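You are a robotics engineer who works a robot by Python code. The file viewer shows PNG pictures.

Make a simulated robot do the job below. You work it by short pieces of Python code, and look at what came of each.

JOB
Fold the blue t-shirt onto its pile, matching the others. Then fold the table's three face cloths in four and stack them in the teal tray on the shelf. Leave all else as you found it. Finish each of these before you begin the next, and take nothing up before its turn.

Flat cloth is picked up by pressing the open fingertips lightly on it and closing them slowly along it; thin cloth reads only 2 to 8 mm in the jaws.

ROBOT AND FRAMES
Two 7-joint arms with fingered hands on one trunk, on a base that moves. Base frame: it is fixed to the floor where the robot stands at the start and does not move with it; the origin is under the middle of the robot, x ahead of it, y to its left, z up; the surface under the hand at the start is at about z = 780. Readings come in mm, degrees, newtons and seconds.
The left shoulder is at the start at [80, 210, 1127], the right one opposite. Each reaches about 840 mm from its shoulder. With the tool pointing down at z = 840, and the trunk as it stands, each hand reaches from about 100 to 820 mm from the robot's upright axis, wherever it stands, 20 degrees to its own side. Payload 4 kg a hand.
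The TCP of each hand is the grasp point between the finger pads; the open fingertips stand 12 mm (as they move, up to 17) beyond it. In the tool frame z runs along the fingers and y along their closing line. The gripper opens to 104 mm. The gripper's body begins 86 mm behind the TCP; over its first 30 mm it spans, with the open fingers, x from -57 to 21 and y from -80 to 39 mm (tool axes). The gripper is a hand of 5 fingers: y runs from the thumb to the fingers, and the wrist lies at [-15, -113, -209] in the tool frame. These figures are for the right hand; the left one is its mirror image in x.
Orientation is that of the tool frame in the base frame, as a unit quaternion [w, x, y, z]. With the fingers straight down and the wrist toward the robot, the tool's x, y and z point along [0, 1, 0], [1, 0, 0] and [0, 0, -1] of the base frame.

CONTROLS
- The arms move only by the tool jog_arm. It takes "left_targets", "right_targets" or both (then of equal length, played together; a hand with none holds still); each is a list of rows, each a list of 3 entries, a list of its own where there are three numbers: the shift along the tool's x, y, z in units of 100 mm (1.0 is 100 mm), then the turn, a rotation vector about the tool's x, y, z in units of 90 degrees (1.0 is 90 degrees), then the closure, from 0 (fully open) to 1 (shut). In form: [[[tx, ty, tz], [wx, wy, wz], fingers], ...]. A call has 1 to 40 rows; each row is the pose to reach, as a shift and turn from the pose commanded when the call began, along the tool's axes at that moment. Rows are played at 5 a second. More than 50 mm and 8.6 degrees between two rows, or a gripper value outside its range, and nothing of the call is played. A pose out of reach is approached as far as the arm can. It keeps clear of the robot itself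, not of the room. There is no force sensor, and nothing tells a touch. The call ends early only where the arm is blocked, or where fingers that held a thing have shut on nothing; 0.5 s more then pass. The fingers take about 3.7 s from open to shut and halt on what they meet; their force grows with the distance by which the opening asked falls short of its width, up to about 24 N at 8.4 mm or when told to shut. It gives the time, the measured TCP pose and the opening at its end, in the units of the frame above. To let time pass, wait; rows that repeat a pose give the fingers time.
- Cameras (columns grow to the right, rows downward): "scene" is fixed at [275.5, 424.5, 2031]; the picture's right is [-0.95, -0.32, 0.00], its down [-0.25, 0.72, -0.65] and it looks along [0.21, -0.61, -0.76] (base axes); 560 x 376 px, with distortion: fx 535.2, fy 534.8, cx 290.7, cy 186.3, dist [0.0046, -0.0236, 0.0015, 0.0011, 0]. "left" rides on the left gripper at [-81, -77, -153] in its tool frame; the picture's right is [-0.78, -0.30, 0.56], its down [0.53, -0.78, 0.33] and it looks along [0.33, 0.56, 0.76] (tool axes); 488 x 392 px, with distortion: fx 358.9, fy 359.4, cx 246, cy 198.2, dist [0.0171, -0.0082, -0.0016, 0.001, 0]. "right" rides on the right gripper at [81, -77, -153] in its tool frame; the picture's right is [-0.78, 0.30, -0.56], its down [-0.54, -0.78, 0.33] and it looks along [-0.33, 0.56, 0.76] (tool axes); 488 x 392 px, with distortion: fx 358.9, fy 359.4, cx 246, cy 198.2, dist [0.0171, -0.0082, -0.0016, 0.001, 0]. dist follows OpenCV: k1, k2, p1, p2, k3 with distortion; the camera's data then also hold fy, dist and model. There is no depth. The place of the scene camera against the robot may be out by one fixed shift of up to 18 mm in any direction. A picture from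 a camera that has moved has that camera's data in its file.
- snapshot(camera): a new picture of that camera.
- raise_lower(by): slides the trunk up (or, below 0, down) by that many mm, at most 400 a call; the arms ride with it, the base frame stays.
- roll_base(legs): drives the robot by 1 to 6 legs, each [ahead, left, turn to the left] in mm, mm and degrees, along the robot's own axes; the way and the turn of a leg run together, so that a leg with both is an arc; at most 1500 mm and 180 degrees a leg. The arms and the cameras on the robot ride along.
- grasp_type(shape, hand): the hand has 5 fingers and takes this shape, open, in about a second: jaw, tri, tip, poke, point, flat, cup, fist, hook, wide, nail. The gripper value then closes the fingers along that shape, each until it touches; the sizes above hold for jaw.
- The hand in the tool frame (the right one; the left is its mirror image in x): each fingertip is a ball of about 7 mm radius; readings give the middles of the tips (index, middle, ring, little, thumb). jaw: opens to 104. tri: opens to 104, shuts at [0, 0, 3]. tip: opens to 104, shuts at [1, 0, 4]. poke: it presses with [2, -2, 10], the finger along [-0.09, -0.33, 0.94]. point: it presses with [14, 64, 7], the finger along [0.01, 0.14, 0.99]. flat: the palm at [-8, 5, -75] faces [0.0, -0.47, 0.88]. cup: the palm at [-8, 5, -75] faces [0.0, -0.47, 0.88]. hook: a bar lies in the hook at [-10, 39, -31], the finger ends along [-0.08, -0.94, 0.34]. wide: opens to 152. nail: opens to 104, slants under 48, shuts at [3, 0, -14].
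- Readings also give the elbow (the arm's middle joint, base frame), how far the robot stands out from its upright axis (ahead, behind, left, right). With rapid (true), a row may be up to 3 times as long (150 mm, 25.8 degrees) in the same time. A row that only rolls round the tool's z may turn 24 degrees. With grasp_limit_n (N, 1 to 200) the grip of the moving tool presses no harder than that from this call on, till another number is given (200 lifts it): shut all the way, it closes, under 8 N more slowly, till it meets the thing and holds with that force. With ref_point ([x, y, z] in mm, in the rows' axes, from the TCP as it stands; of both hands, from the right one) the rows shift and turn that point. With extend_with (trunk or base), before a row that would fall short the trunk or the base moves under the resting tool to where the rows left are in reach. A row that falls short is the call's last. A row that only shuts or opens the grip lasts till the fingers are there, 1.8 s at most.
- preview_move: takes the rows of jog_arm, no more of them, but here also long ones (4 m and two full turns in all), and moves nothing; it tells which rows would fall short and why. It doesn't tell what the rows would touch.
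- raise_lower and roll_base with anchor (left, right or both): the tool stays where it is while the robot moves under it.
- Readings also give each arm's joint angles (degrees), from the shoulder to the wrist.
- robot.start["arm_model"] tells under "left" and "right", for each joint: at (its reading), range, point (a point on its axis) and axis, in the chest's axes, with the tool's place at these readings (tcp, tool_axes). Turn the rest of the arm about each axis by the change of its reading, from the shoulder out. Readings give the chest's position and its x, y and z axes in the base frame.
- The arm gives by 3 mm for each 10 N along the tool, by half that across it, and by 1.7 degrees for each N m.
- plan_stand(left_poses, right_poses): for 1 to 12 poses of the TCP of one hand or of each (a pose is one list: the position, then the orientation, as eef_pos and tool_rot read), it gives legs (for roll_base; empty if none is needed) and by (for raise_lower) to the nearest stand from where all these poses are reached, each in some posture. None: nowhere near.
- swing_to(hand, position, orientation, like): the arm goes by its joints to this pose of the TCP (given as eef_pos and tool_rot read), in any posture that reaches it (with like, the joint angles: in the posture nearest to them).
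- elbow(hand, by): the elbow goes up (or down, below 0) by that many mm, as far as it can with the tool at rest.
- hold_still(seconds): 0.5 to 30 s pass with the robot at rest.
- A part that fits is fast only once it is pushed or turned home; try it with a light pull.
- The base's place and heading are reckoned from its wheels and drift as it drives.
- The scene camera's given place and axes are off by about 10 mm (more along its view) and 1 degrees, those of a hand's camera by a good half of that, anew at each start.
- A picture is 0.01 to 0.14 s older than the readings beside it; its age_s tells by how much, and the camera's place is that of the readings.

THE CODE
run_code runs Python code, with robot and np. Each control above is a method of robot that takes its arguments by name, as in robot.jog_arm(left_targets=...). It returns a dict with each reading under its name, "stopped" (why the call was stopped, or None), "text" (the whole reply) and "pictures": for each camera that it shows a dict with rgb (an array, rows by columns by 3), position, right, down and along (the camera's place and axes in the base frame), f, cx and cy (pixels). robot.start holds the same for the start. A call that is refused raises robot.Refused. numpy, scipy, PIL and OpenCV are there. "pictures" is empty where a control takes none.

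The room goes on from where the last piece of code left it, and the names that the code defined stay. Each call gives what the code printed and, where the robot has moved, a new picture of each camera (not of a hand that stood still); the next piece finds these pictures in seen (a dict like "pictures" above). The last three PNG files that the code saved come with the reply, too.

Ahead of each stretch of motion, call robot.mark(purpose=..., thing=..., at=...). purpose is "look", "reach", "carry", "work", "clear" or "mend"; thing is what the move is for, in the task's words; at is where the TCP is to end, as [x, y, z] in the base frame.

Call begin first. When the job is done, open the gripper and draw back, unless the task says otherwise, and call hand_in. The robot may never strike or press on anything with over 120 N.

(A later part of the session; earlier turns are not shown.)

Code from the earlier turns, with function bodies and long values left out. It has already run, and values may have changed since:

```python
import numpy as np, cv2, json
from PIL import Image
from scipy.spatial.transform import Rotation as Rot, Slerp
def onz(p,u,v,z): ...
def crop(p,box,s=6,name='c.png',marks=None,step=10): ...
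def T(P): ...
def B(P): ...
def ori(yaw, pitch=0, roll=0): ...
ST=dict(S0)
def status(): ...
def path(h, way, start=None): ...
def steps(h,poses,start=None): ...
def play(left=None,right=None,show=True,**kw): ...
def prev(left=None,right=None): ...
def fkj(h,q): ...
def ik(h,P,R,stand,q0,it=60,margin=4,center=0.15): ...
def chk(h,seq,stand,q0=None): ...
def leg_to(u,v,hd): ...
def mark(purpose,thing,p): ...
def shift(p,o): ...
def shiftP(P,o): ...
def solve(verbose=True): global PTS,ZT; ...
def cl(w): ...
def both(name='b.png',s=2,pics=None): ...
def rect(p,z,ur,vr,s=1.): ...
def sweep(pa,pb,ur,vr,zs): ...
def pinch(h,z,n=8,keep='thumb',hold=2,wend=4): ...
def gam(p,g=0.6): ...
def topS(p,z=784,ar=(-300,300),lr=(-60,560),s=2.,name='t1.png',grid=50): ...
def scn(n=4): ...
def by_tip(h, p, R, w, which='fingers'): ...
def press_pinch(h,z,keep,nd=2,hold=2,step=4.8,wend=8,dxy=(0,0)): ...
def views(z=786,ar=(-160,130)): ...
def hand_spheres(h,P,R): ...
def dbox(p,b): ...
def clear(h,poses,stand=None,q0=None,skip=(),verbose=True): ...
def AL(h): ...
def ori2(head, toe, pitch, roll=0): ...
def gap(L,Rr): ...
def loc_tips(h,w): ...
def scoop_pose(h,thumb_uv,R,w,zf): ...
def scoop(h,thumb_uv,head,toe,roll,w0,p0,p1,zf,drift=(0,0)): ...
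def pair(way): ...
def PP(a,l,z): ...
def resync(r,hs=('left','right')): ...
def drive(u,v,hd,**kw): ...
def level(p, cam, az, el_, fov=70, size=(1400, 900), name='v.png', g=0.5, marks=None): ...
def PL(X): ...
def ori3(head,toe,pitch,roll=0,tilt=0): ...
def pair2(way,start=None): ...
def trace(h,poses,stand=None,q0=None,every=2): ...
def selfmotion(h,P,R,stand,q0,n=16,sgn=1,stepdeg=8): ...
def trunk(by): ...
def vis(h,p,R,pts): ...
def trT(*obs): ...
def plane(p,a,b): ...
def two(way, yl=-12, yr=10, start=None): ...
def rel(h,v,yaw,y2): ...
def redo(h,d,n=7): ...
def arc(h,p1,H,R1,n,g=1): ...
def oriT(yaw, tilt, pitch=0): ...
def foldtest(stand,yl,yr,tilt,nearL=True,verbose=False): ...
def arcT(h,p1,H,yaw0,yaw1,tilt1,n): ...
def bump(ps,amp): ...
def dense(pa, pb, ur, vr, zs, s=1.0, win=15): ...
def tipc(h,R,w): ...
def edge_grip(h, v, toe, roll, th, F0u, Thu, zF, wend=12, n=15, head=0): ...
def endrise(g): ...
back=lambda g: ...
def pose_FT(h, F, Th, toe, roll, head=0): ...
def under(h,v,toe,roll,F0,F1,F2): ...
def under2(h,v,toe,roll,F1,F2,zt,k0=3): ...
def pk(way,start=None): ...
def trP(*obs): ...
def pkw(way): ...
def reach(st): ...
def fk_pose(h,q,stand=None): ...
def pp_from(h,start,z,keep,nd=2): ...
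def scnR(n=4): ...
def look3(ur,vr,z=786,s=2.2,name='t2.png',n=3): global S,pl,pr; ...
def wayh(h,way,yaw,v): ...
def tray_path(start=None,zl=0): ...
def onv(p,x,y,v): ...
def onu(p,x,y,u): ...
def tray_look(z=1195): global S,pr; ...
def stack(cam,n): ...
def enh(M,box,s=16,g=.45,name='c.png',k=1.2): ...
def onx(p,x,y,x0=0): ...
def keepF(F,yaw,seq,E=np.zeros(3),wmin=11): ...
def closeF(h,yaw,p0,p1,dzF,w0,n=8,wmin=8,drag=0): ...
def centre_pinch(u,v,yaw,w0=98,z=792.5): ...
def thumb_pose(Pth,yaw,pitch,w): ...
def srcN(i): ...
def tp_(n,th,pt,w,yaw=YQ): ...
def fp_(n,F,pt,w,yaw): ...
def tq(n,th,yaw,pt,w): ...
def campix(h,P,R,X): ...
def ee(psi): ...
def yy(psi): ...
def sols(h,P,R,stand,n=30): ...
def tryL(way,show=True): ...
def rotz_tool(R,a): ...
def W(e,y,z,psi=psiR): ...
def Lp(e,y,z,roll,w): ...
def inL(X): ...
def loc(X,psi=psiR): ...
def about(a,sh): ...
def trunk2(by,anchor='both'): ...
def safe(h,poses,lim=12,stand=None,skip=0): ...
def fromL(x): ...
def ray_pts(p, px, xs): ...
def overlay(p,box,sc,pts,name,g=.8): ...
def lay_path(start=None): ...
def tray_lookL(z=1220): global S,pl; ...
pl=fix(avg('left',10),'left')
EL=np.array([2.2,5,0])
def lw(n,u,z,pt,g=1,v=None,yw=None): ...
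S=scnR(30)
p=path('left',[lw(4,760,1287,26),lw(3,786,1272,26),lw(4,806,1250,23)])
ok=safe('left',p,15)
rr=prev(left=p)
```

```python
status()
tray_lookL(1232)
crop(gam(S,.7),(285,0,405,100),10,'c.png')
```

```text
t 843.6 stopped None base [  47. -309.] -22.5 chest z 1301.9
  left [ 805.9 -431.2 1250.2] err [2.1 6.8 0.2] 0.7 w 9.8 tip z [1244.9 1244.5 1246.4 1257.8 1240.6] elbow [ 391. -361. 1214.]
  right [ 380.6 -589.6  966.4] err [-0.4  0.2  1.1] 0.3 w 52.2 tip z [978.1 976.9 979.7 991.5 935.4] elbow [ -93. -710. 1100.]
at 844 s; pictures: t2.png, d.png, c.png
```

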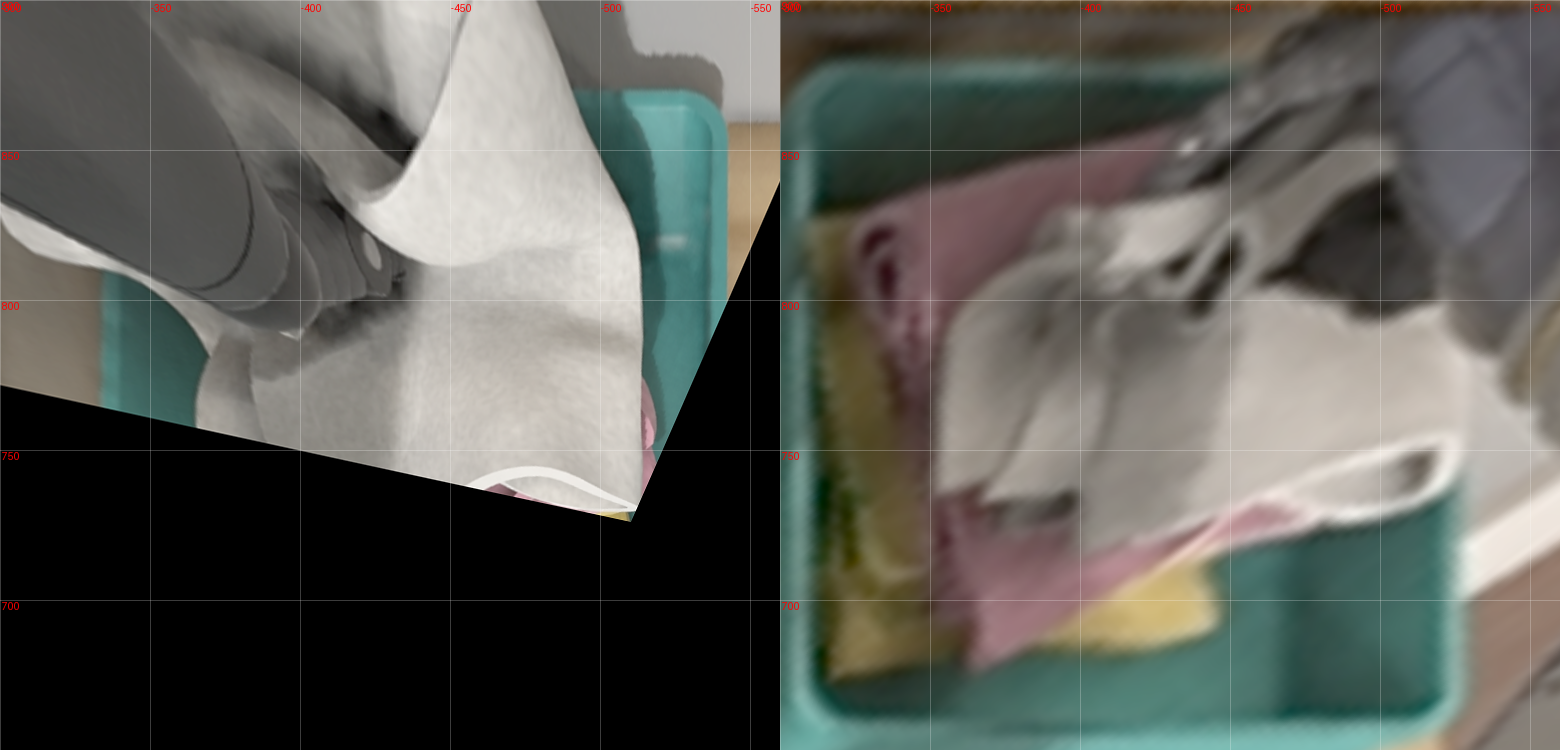

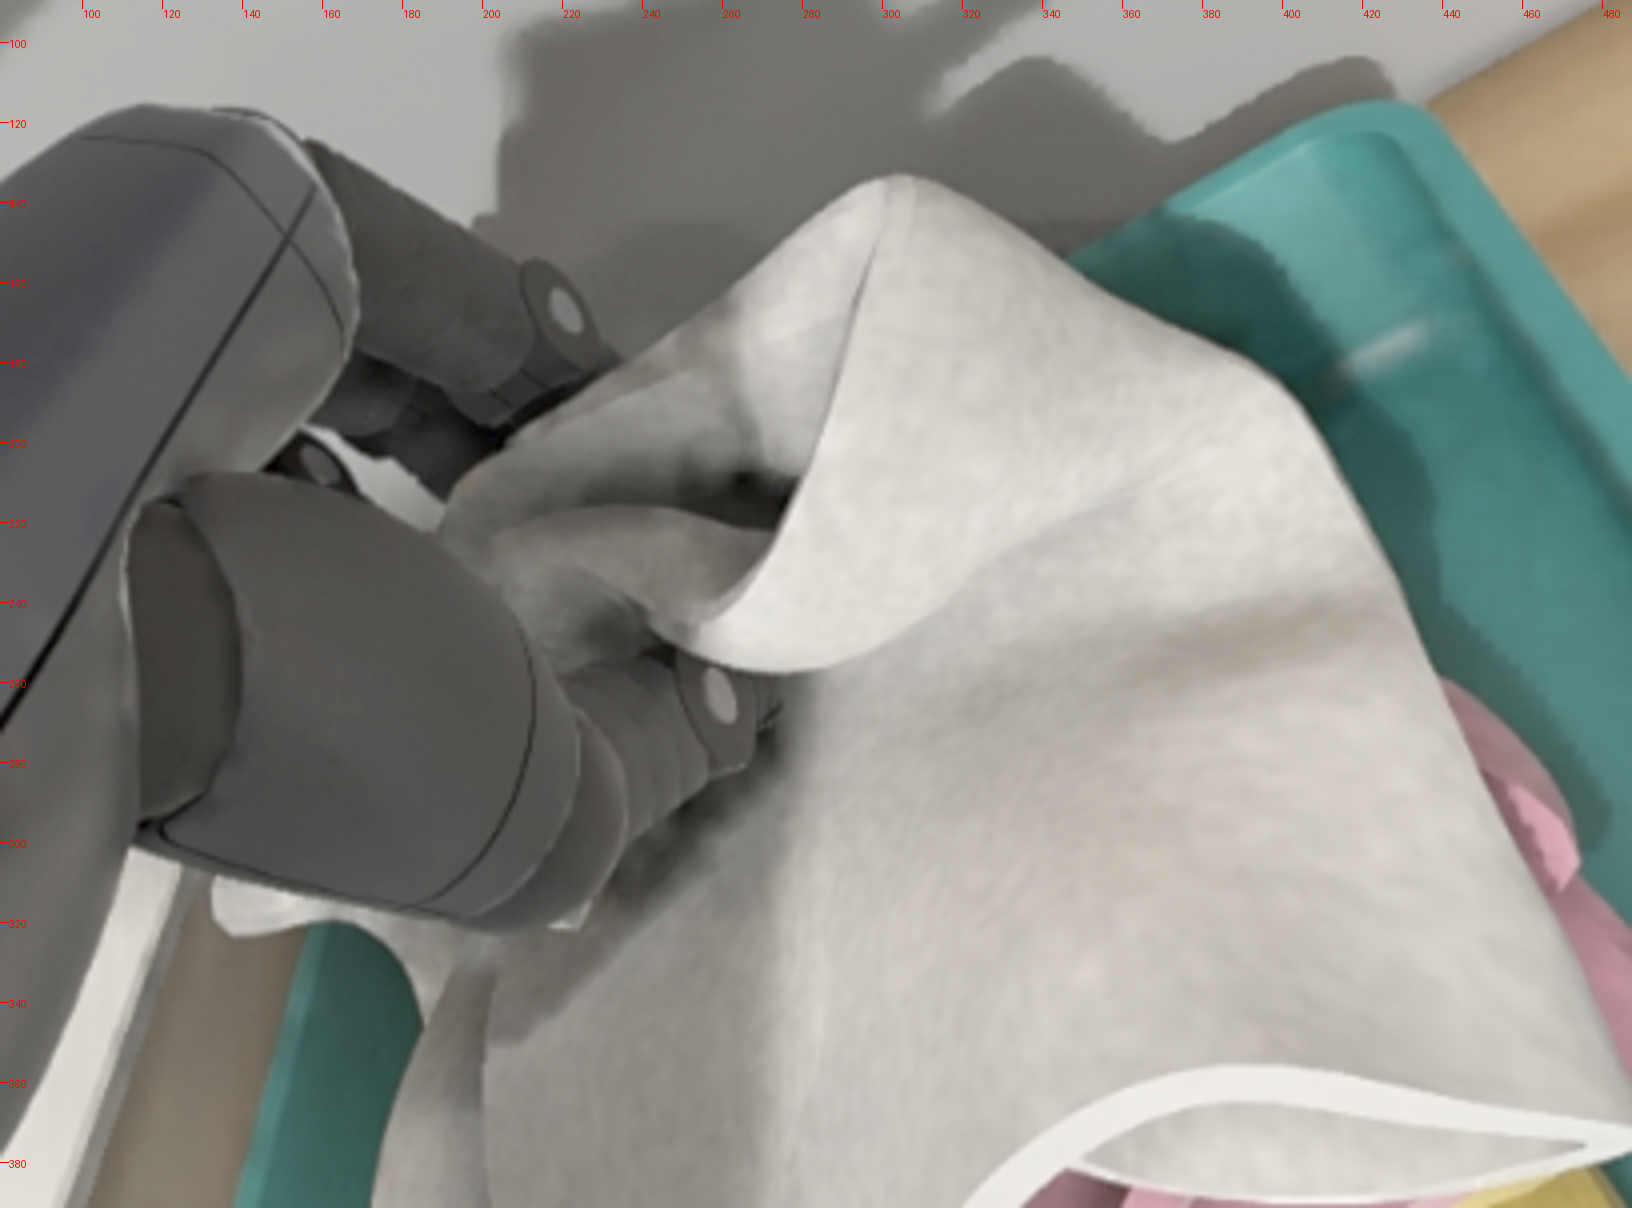

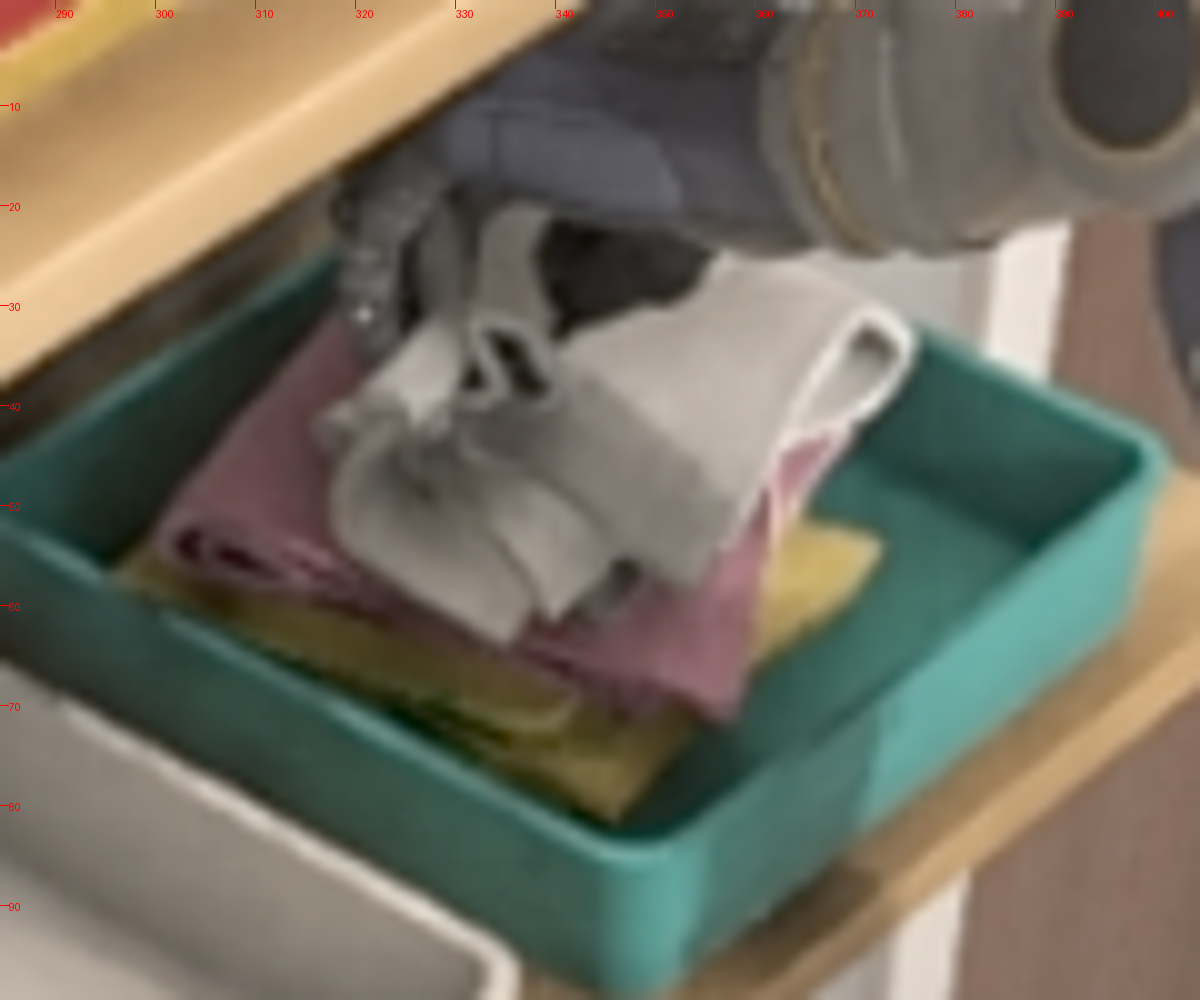

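```python
print([k for k in ST.keys() if 'left' in k])
tips=np.array(ST['left_fingertips']) if 'left_fingertips' in ST else None
print(None if tips is None else [T(t).round(0) for t in tips])
def tl(n,th,yaw,pt,w):
    q=tq(n,th,yaw,pt,w); return (q[0],q[1]-EL,q[2],q[3])
print(EL)
way=[tl(4,(798,-431,1246),6,24,22),tl(6,(801,-431,1246),6,28,52),tl(6,(804,-431,1247),6,31,80)]
PL=path('left',way)
print([T(p[0]).round(0) for p in PL[::3]])
ok=safe('left',PL,15); clear('left',PL); rr=prev(PL,None); print(rr['text'][:300])
```

```text
['left_eef_pos', 'left_tool_rot', 'left_width', 'left_shape', 'left_fingertips', 'left_joint angles', 'left_elbow', 'trunk travel left (down, up)', "left joints allow a turn about the tool's z of"]
[array([-14.,  13.,   6.]), array([ 5., 17.,  5.]), array([23., 19.,  0.]), array([ 35.,  25., -12.]), array([-2., -6.,  1.])]
[2.2 5.  0. ]
[array([ 805., -438., 1251.]), array([ 811., -434., 1256.]), array([ 819., -434., 1260.]), array([ 827., -433., 1264.]), array([ 835., -432., 1270.]), array([ 841., -432., 1273.])]
left least clearance (21, 'upper', 3, 9)
left ik err 0.0 {'upper': (21, 3, 9), 'wall': (51, 15, 0)} q [-23.  78.  28.  49. -62. -59.  27.]
every row is in reach
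left fingertips at the last pose, as now bent (base frame): [[630.0, -727.0, 1279.0], [632.0, -708.0, 1278.0], [630.0, -690.0, 1278.0], [630.0, -675.0, 1289.0], [611.0, -719.0, 1271.0]]
every row is in reach
left fingertips at the last pose, as now bent (base frame): [[630.0, -727.0, 1279.0], [632.0, -708.0, 1278.0], [630.0, -690.0, 1278.0], [630.0, -675.0, 1289.0], [611.0, -719.0, 1271.0]]
at 844 s; pictures: scene
```

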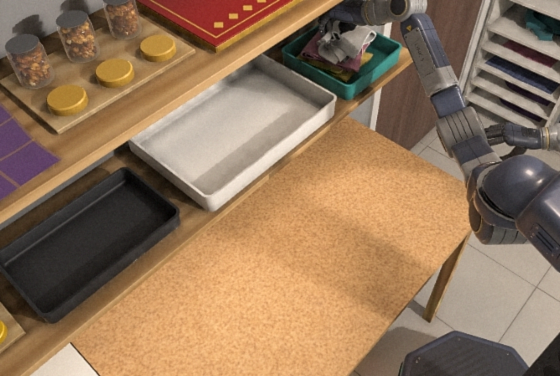

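```python
mark('clear','white face cloth',(843,-427,1273))
if ok:
    play(PL+[PL[-1]],None)
    tray_lookL(1235)
    crop(gam(S,.7),(285,0,405,100),10,'c.png')
```

```text
t 847.2 stopped None base [  47. -309.] -22.5 chest z 1302.5
Traceback (most recent call last):
  File "code375", line 3, in <module>
    play(PL+[PL[-1]],None)
    ~~~~^^^^^^^^^^^^^^^^^^
  File "code9", line 56, in play
    if show: status()
             ~~~~~~^^
  File "code9", line 19, in status
    print(' ',h,T(P).round(1),'err',T(P-CMD[h][0]).round(1),round(np.degrees(Rot.from_matrix(CMD[h][1].T@R).magnitude()),1),'w',ST[h+'_width'],'tip z',(tips(ST,h)[:,2]-7).round(1),'elbow',T(ST[h+'_elbow']).round(0))
                                                                                                                                                        ~~~~^^^^^^
TypeError: 'numpy.ndarray' object is not callable
at 847 s; pictures: scene, left
```

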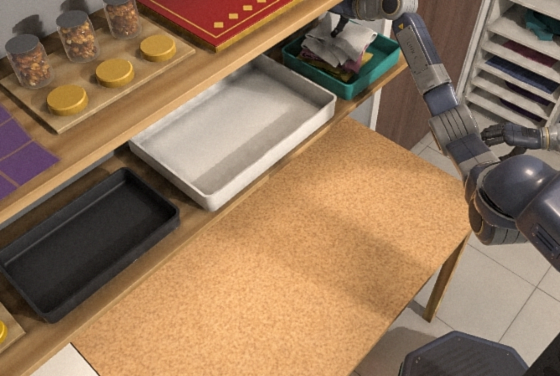

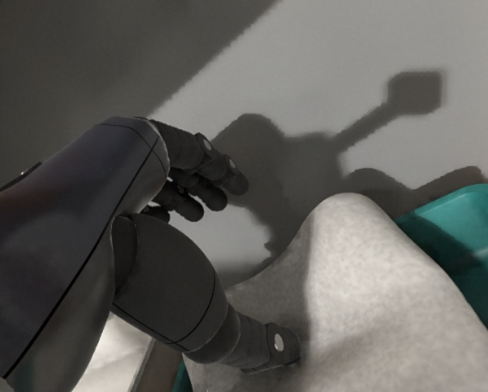

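```python
def tips(S_,h):
    q=S_[h+'_tool_rot']; R_=Rot.from_quat([q[1],q[2],q[3],q[0]]).as_matrix()
    return np.array(S_[h+'_eef_pos'])+np.array(S_[h+'_fingertips'])@R_.T
status()
print([T(t).round(0) for t in tips(ST,'left')])
tray_lookL(1235)
crop(gam(S,.7),(285,0,405,100),10,'c.png')
```

```text
t 847.2 stopped None base [  47. -309.] -22.5 chest z 1302.5
  left [ 842.6 -424.9 1273.8] err [2.1 7.  0.5] 0.9 w 79.8 tip z [1287.3 1288.  1291.2 1302.9 1239.9] elbow [ 403. -351. 1220.]
  right [ 380.7 -589.6  966.4] err [-0.3  0.3  1.1] 0.3 w 52.2 tip z [978.1 976.9 979.7 991.5 935.4] elbow [ -94. -709. 1101.]
[array([ 885., -427., 1294.]), array([ 883., -408., 1295.]), array([ 879., -392., 1298.]), array([ 870., -379., 1310.]), array([ 803., -430., 1247.])]
at 847 s; pictures: t2.png, d.png, c.png
```

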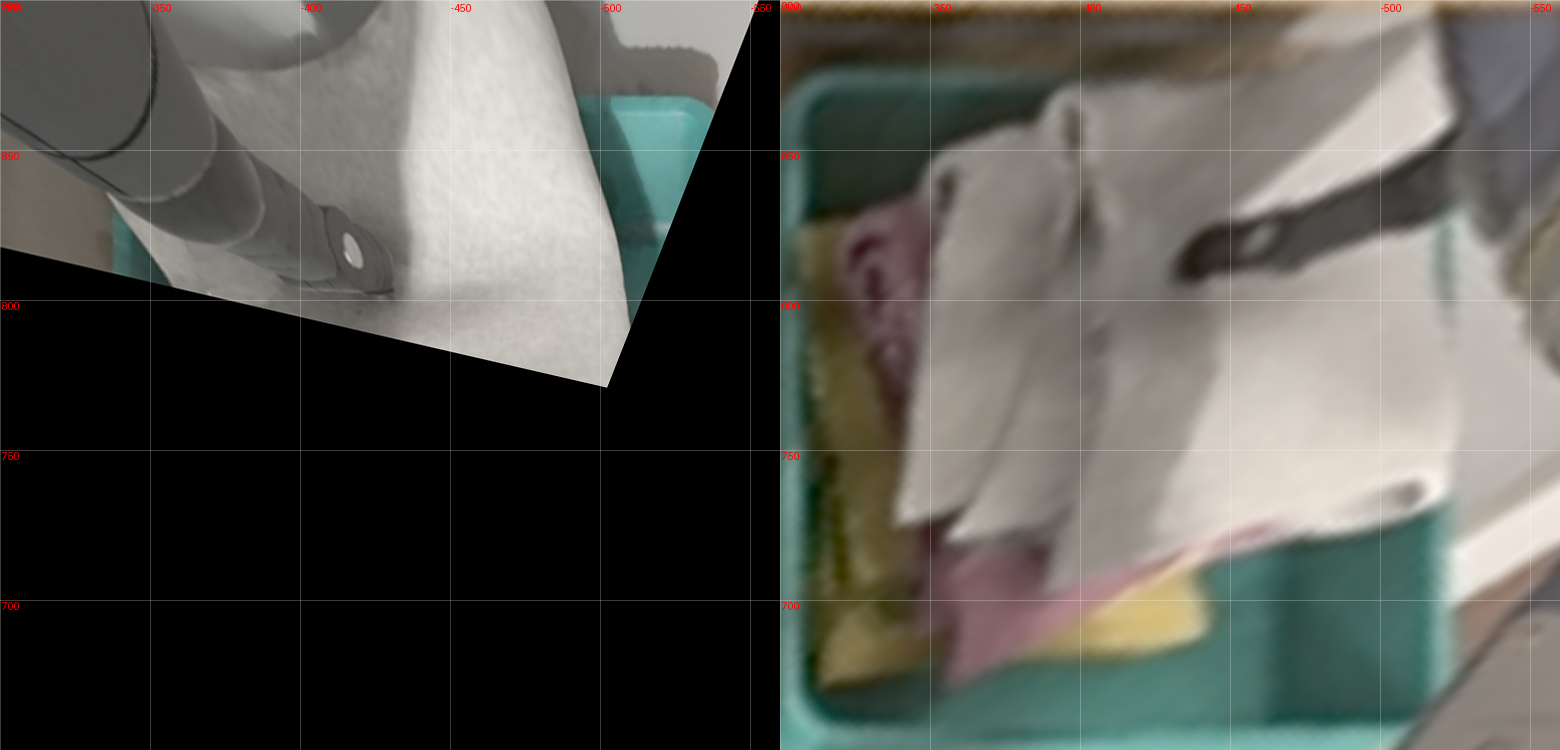

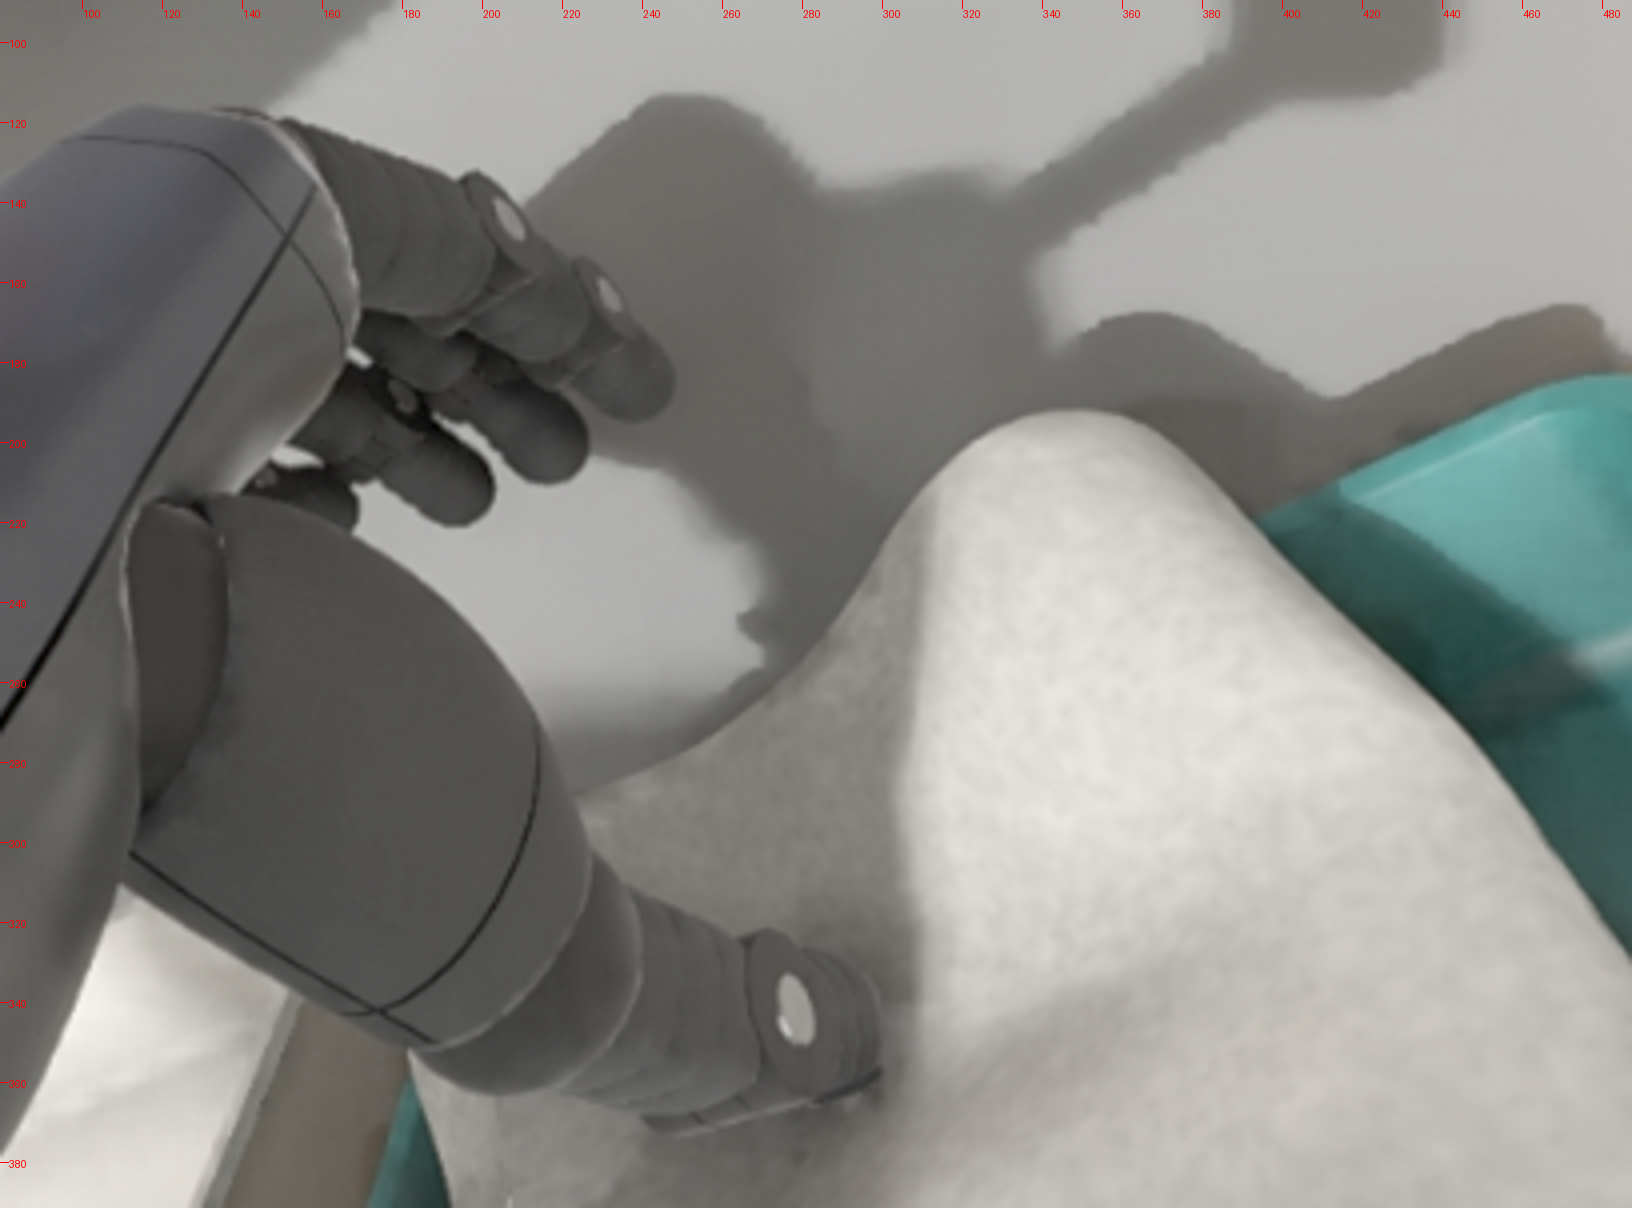

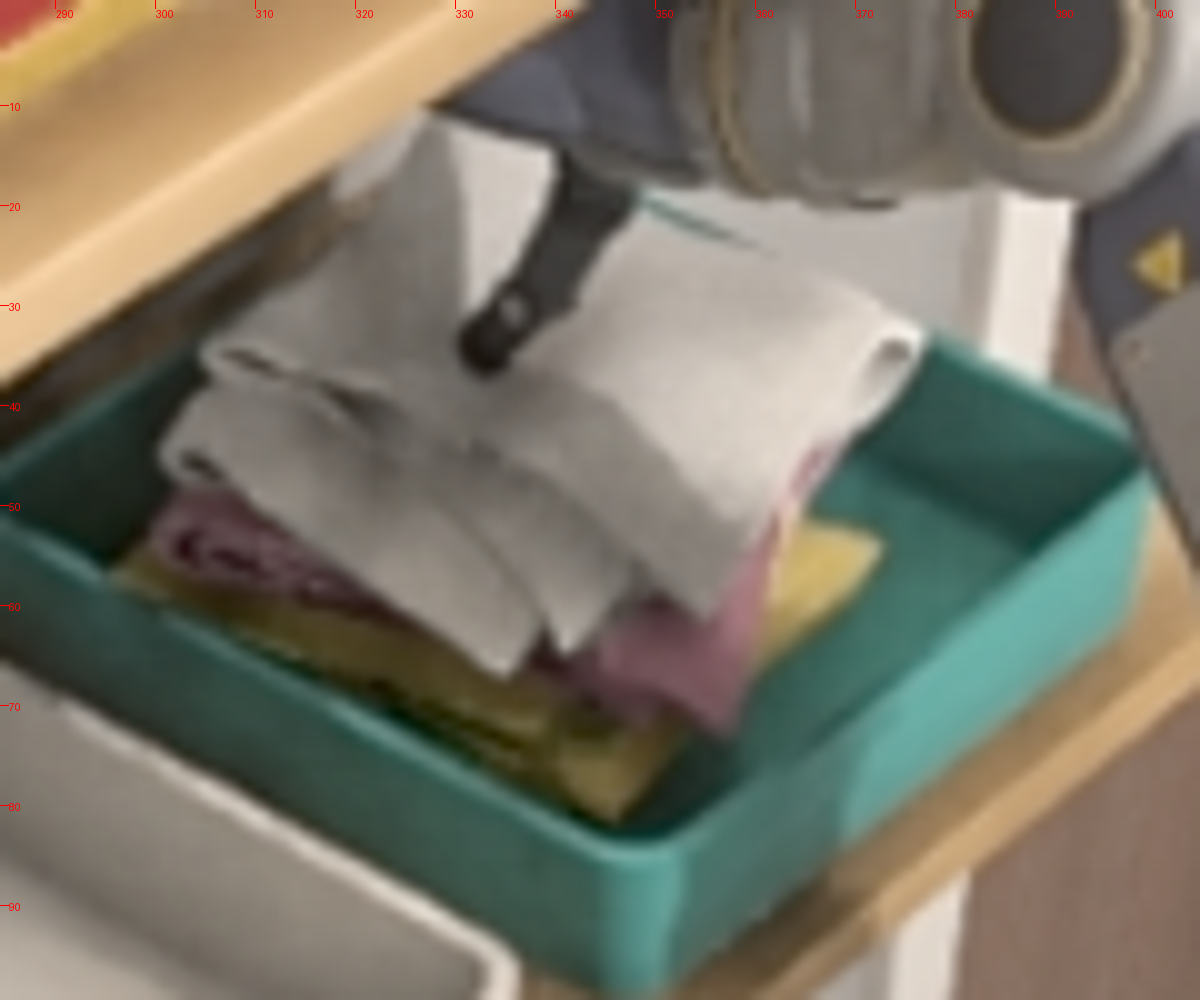

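```python
print('FR',trT((S,327,12),(pl,345,193)))
way=[(3,np.array([836,-431,1298]),ori(6,33),cl(80)),(3,np.array([795,-431,1316]),ori(6,36),cl(80)),(3,np.array([745,-431,1320]),ori(6,35),cl(80))]
PL=path('left',way)
ok=safe('left',PL,15); clear('left',PL); rr=prev(PL,None); print(rr['text'][:100])
# what the camera would see
def campose(h,P,R):
    s=1 if h=='right' else -1
    pos=P+R@np.array([81*s,-77,-153]); right=R@np.array([-.78,.30*s,-.56*s]); down=R@np.array([-.54*s,-.78,.33]); al=R@np.array([-.33*s,.56,.76])
    return pos,right,down,al
def seeT(h,P,R,pts):
    pos,r_,d_,a_=campose(h,P,R); out=[]
    for p in pts:
        x=B(np.array(p,float))-pos; out.append((round(246+359*x@r_/(x@a_)),round(198+359*x@d_/(x@a_))))
    return out
pts=[(710,-350,1220),(710,-400,1220),(735,-520,1240),(850,-360,1235),(860,-480,1275)]
for u_,z_,pt in((745,1320,35),(720,1320,32),(700,1320,30),(680,1310,30),(660,1300,30)):
    P=B(np.array([u_,-431,z_])); print(u_,z_,pt,T(campose('left',P,ori(6,pt))[0]).round(0),seeT('left',P,ori(6,pt),pts))
```

```text
FR (array([ 868.3, -479.1, 1262.2]), array([1.7, 1.7]))
left least clearance (8, 'upper', 3, 9)
left ik err 0.0 {'upper': (8, 3, 9), 'wall': (52, 0, 0)} q [-35.  72.  26.  73. -64. -69.  18.]
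every row is in reach
left fingertips at the last pose, as now bent (base frame): [[565.0, -695.0, 1344.0], [570.0, -677.0, 1344.0], [572.0, -661.0, 1347.0], [568.0, -645.0, 1359.0], [491.0, -668.0, 1290.0]]
every row is in reach
left fingertips at the last pose, as now bent (base frame): [[565.0, -695.0, 1
745 1320 35 [ 603. -527. 1401.] [(238, 464), (306, 448), (501, 314), (262, 281), (354, 178)]
720 1320 32 [ 583. -527. 1409.] [(245, 414), (306, 395), (475, 271), (261, 256), (346, 157)]
700 1320 30 [ 566. -527. 1414.] [(248, 381), (304, 361), (458, 242), (259, 238), (340, 142)]
680 1310 30 [ 546. -527. 1404.] [(242, 349), (296, 328), (438, 210), (255, 220), (331, 124)]
660 1300 30 [ 526. -527. 1394.] [(237, 320), (288, 298), (421, 182), (251, 203), (324, 108)]
at 847 s; pictures: scene
```

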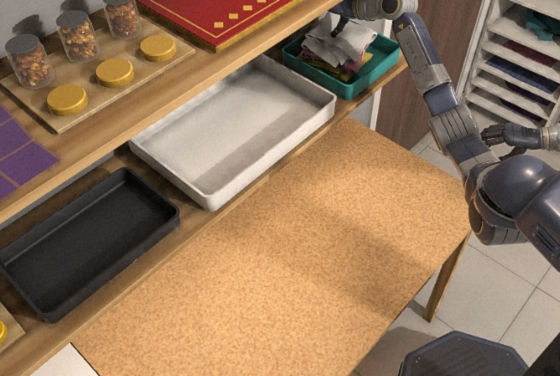

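```python
for u_,v_,z_,pt,yw in((690,-370,1320,34,6),(680,-360,1320,34,6),(670,-360,1320,32,6),(680,-380,1320,33,14)):
    P=B(np.array([u_,v_,z_])); print(u_,v_,z_,pt,T(campose('left',P,ori(yw,pt))[0]).round(0),seeT('left',P,ori(yw,pt),pts))
way=[(3,np.array([836,-431,1296]),ori(6,37),cl(80)),(3,np.array([790,-420,1314]),ori(6,40),cl(80)),(4,np.array([680,-360,1318]),ori(6,35),cl(80))]
PL=path('left',way)
ok=safe('left',PL,15); clear('left',PL); rr=prev(PL,None); print(rr['text'][:100]); print(steps('left',PL))
print([ (T(p[0]+p[1]@np.array([0,-47,2.5]))).round(0) for p in PL])
```

```text
690 -370 1320 34 [ 550. -466. 1404.] [(320, 352), (389, 328), (577, 187), (316, 215), (411, 107)]
680 -360 1320 34 [ 540. -456. 1404.] [(332, 335), (401, 309), (586, 169), (324, 205), (419, 97)]
670 -360 1320 32 [ 533. -456. 1409.] [(329, 318), (395, 292), (570, 156), (320, 194), (412, 87)]
680 -380 1320 33 [ 556. -494. 1406.] [(312, 335), (377, 319), (579, 199), (326, 200), (428, 96)]
left least clearance (26, 'upper', 3, 9)
left ik err 0.0 {'upper': (26, 3, 9), 'wall': (53, 0, 0)} q [-41.  67.  31.  97. -62. -75.   2.]
every row is in reach
left fingertips at the last pose, as now bent (base frame): [[531.0, -605.0, 1342.0], [536.0, -587.0, 1341.0], [538.0, -571.0, 1345.0], [535.0, -555.0, 1356.0], [458.0, -578.0, 1288.0]]
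every row is in reach
left fingertips at the last pose, as now bent (base frame): [[531.0, -605.0, 1
(np.float64(41.9), np.float64(2.0))
[array([ 802., -436., 1250.]), array([ 802., -435., 1258.]), array([ 800., -435., 1266.]), array([ 792., -433., 1272.]), array([ 775., -429., 1279.]), array([ 756., -424., 1282.]), array([ 727., -411., 1284.]), array([ 690., -391., 1286.]), array([ 657., -372., 1288.]), array([ 643., -364., 1289.])]
at 847 s; pictures: scene
```

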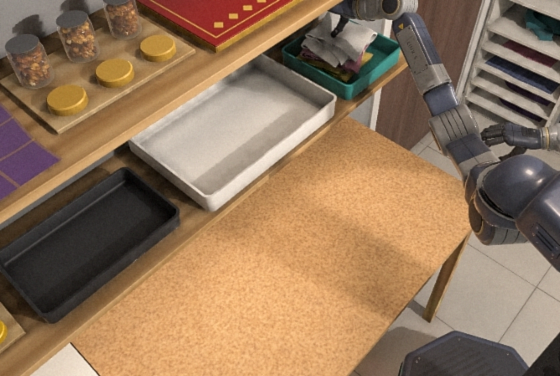

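```python
way=[(3,np.array([836,-431,1296]),ori(6,37),cl(80)),(3,np.array([790,-424,1314]),ori(6,40),cl(80)),(5,np.array([655,-398,1316]),ori(6,33),cl(80))]
PL=path('left',way)
ok=safe('left',PL,15); rr=prev(PL,None)
if ok and 'every row' in rr['text']:
    mark('clear','white face cloth',(657,-392,1316))
    play(PL,None)
    tray_lookL(1232)
    crop(gam(pl,.6),(200,40,488,340),5,'d.png',step=20)
    crop(gam(S,.7),(285,0,405,100),12,'c.png')
```

```text
left least clearance (26, 'upper', 3, 9)
every row is in reach
left fingertips at the last pose, as now bent (base frame): [[495.0, -631.0, 1338.0], [500.0, -613.0, 1338.0], [502.0, -597.0, 1341.0], [499.0, -581.0, 1353.0], [419.0, -603.0, 1287.0]]
t 849.9 stopped None base [  47. -309.] -22.5 chest z 1302.5
  left [ 655.9 -392.9 1315.9] err [ 0.9  5.1 -0.1] 0.6 w 80.0 tip z [1331.  1331.7 1334.8 1344.  1280.6] elbow [ 314. -383. 1158.]
  right [ 380.8 -589.6  966.4] err [-0.2  0.2  1.1] 0.3 w 52.2 tip z [978.1 976.9 979.7 991.5 935.4] elbow [ -93. -709. 1100.]
at 850 s; pictures: scene, left, t2.png, d.png, c.png
```

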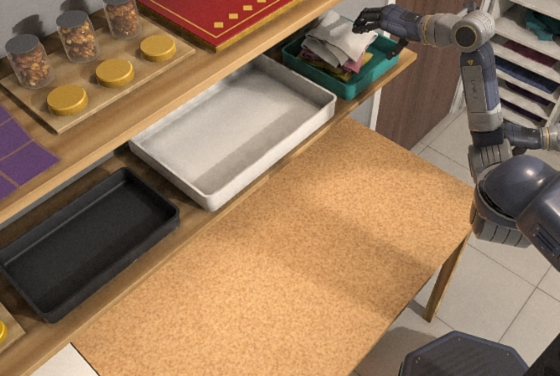

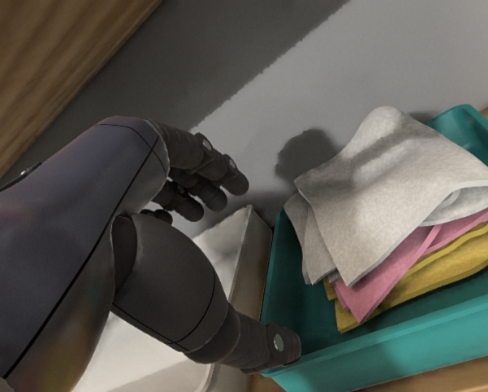

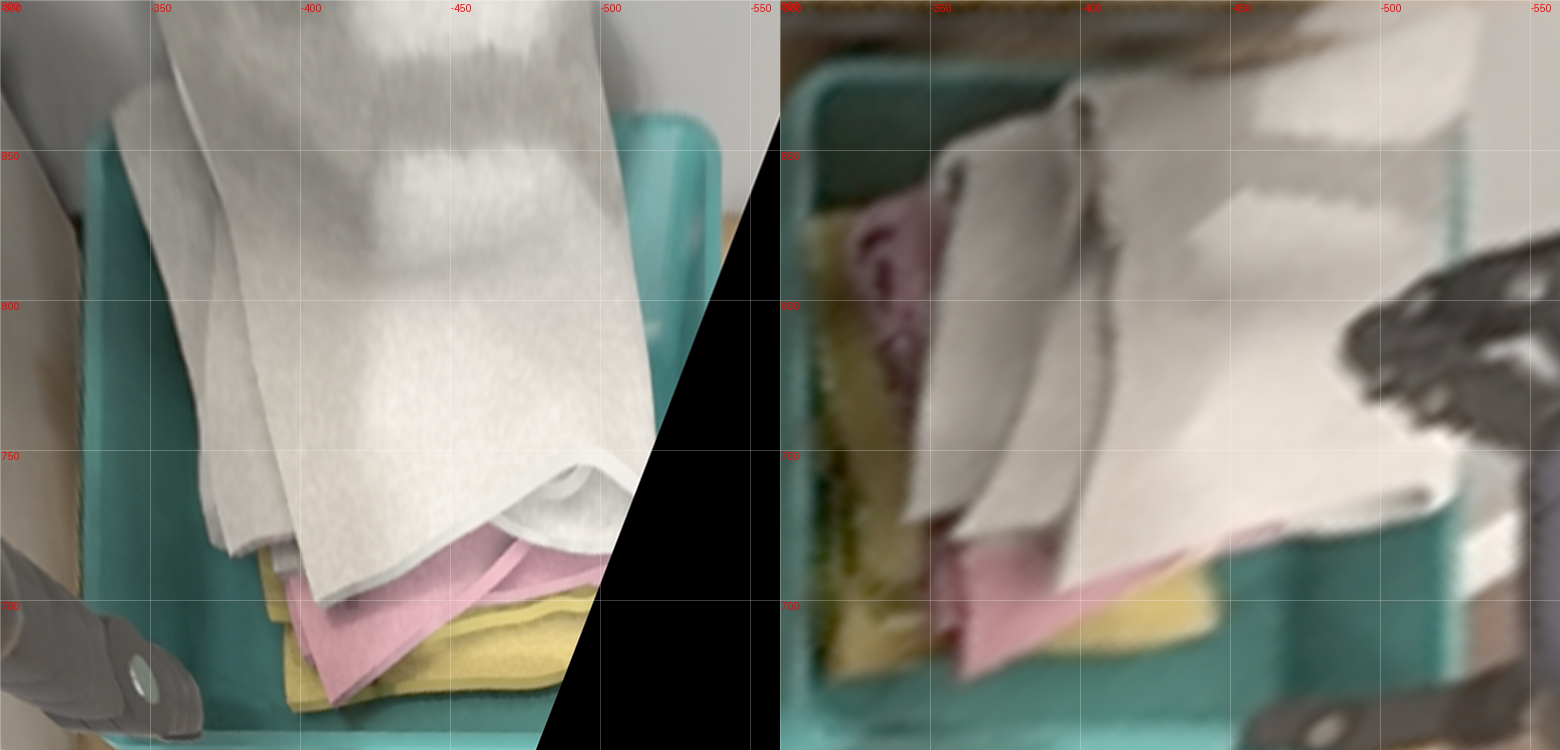

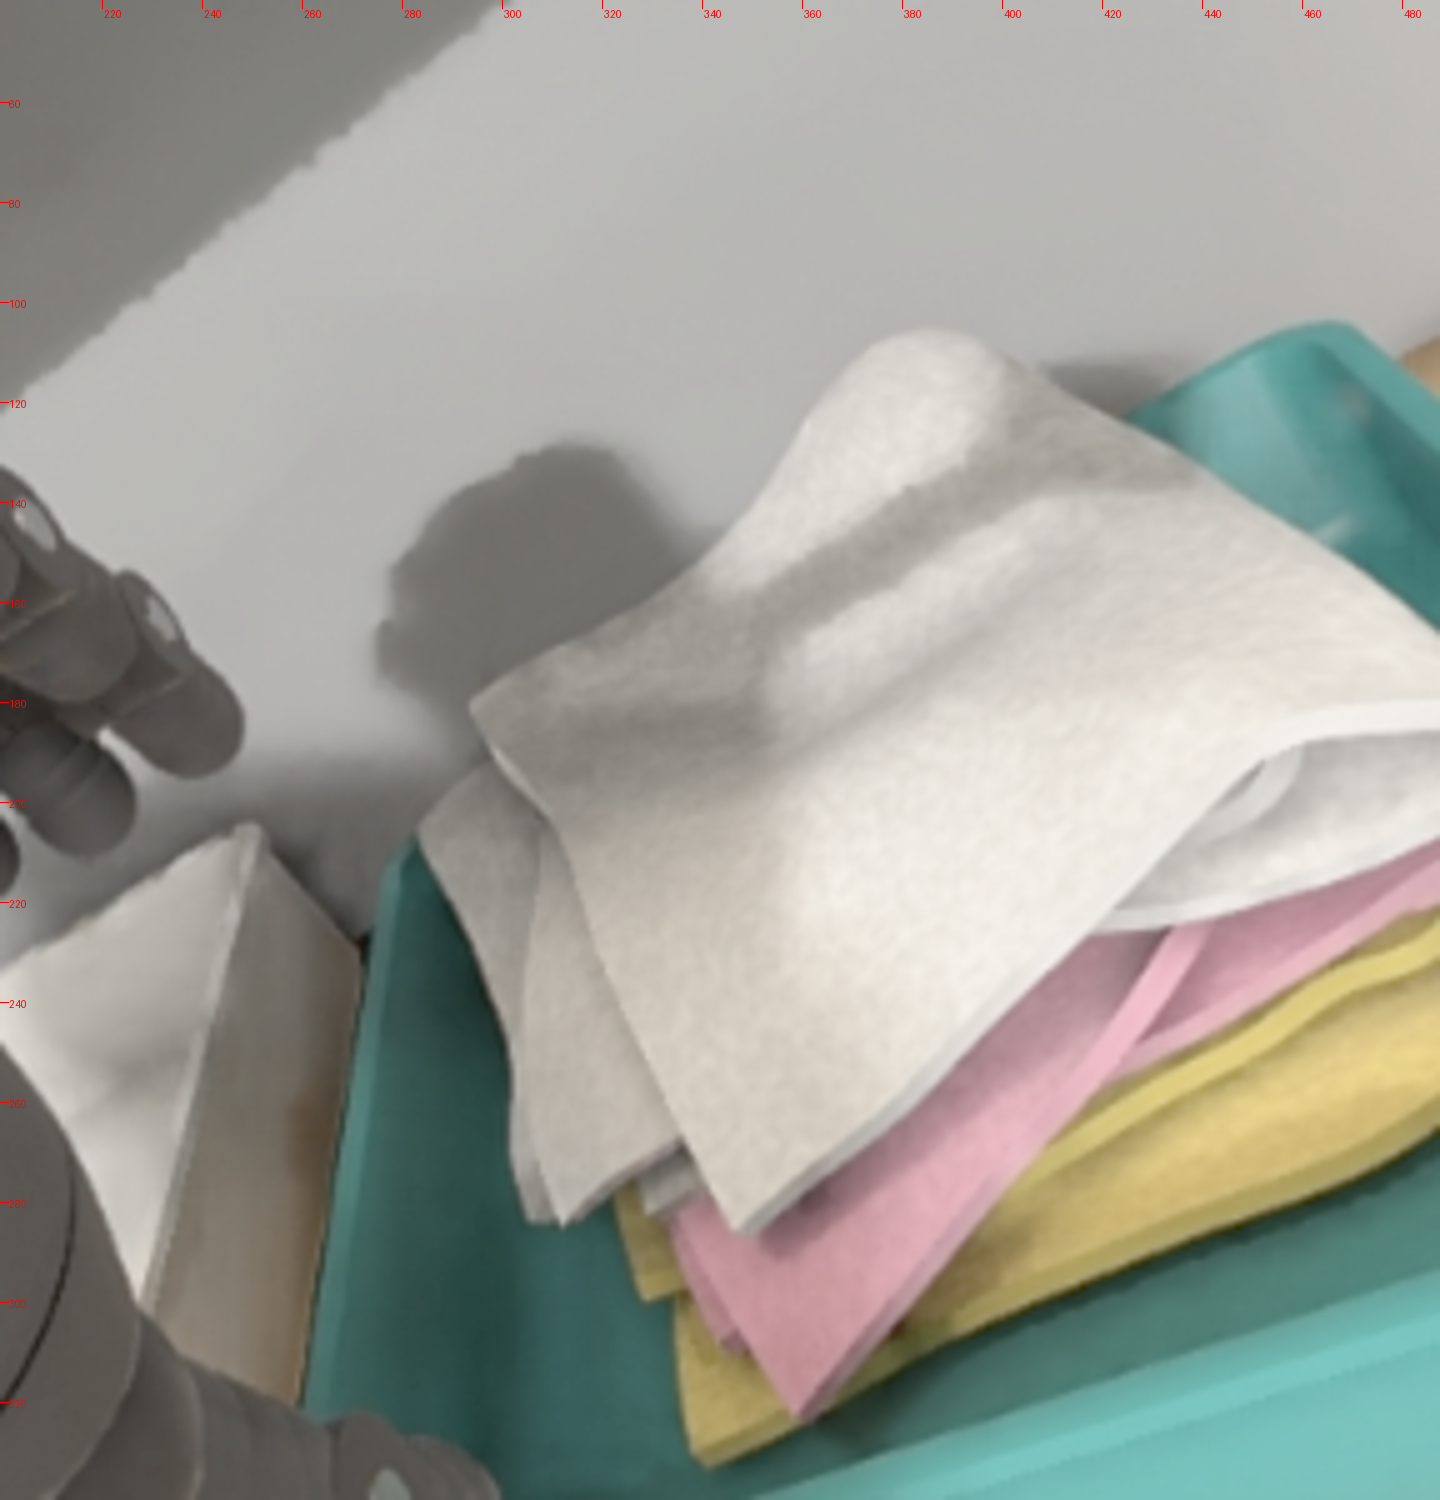

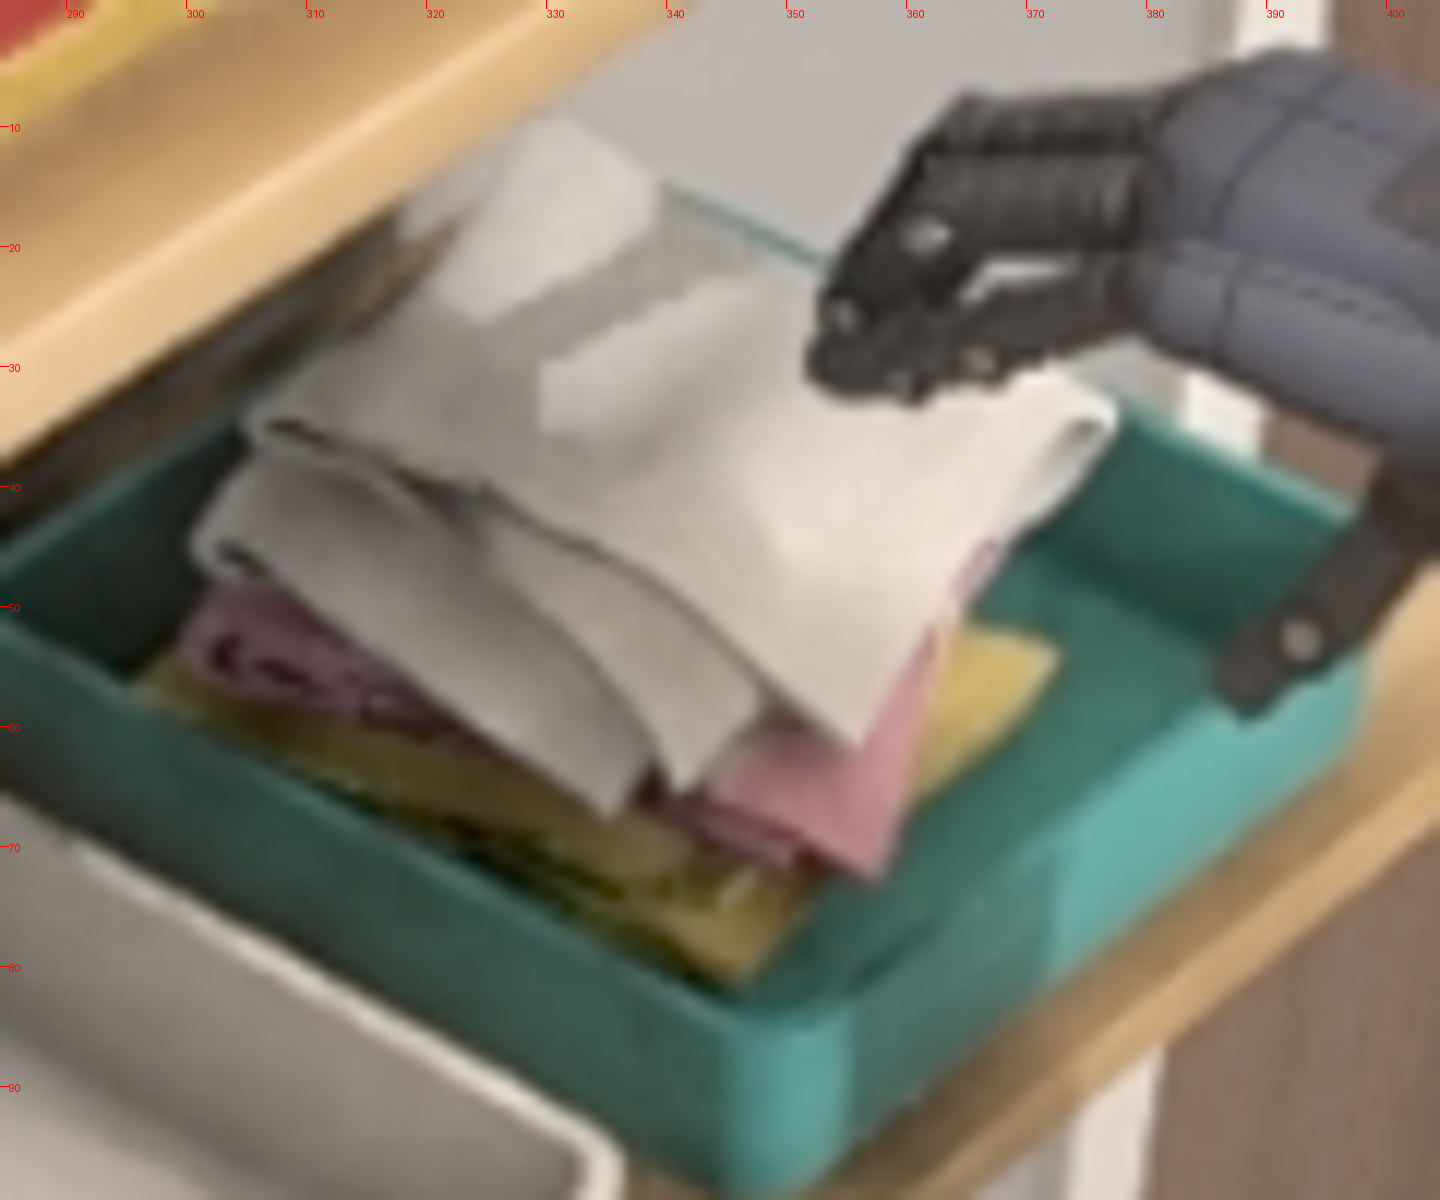

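```python
for n,a,b in (('ply1 NL',(356,62),(348,286)),('ply2 NL',(341,66),(312,284)),('ply3 NL',(335.5,68),(306,284)),('top FL',(305,35),(294,181)),('bot FL',(300.5,44),(283,205)),('FR',(330,9),(385,106)),('pink NL',(357.5,73),(360,323)),('yel NL',(346,81.5),(340,333))):
    print(n,trT((S,*a),(pl,*b)))
for z in (1210,1220): print('ply4',z,onz(pl,330,283,z))
for z in (1235,1245): print('NR',z,onz(S,377,34,z))
robot.snapshot(camera='scene')
Image.fromarray(gam(S,.8)['rgb'] if isinstance(gam(S,.8),dict) else gam(S,.8)).resize((1680,1128),Image.LANCZOS).save('full.png')
```

```text
ply1 NL (array([ 708.8, -401.6, 1223.1]), array([0.3, 0.3]))
ply2 NL (array([ 729.6, -368.7, 1220. ]), array([0.3, 0.3]))
ply3 NL (array([ 738.9, -359.1, 1214.9]), array([0.3, 0.3]))
top FL (array([ 849. , -370.3, 1255.4]), array([0.8, 0.8]))
bot FL (array([ 842.4, -346.3, 1242.4]), array([0.9, 0.9]))
FR (array([ 861.7, -483.4, 1268.9]), array([0.7, 0.7]))
pink NL (array([ 696.3, -395.4, 1198.8]), array([0.8, 0.8]))
yel NL (array([ 710. , -368.8, 1181. ]), array([0.9, 0.9]))
ply4 1210 [ 533.04685191 -631.59773743 1210.        ]
ply4 1220 [ 520.09380204 -632.47151095 1220.        ]
NR 1235 [ 477.70934417 -757.52464866 1235.        ]
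NR 1245 [ 475.24682142 -742.74749122 1245.        ]
at 850 s; pictures: full.png
```

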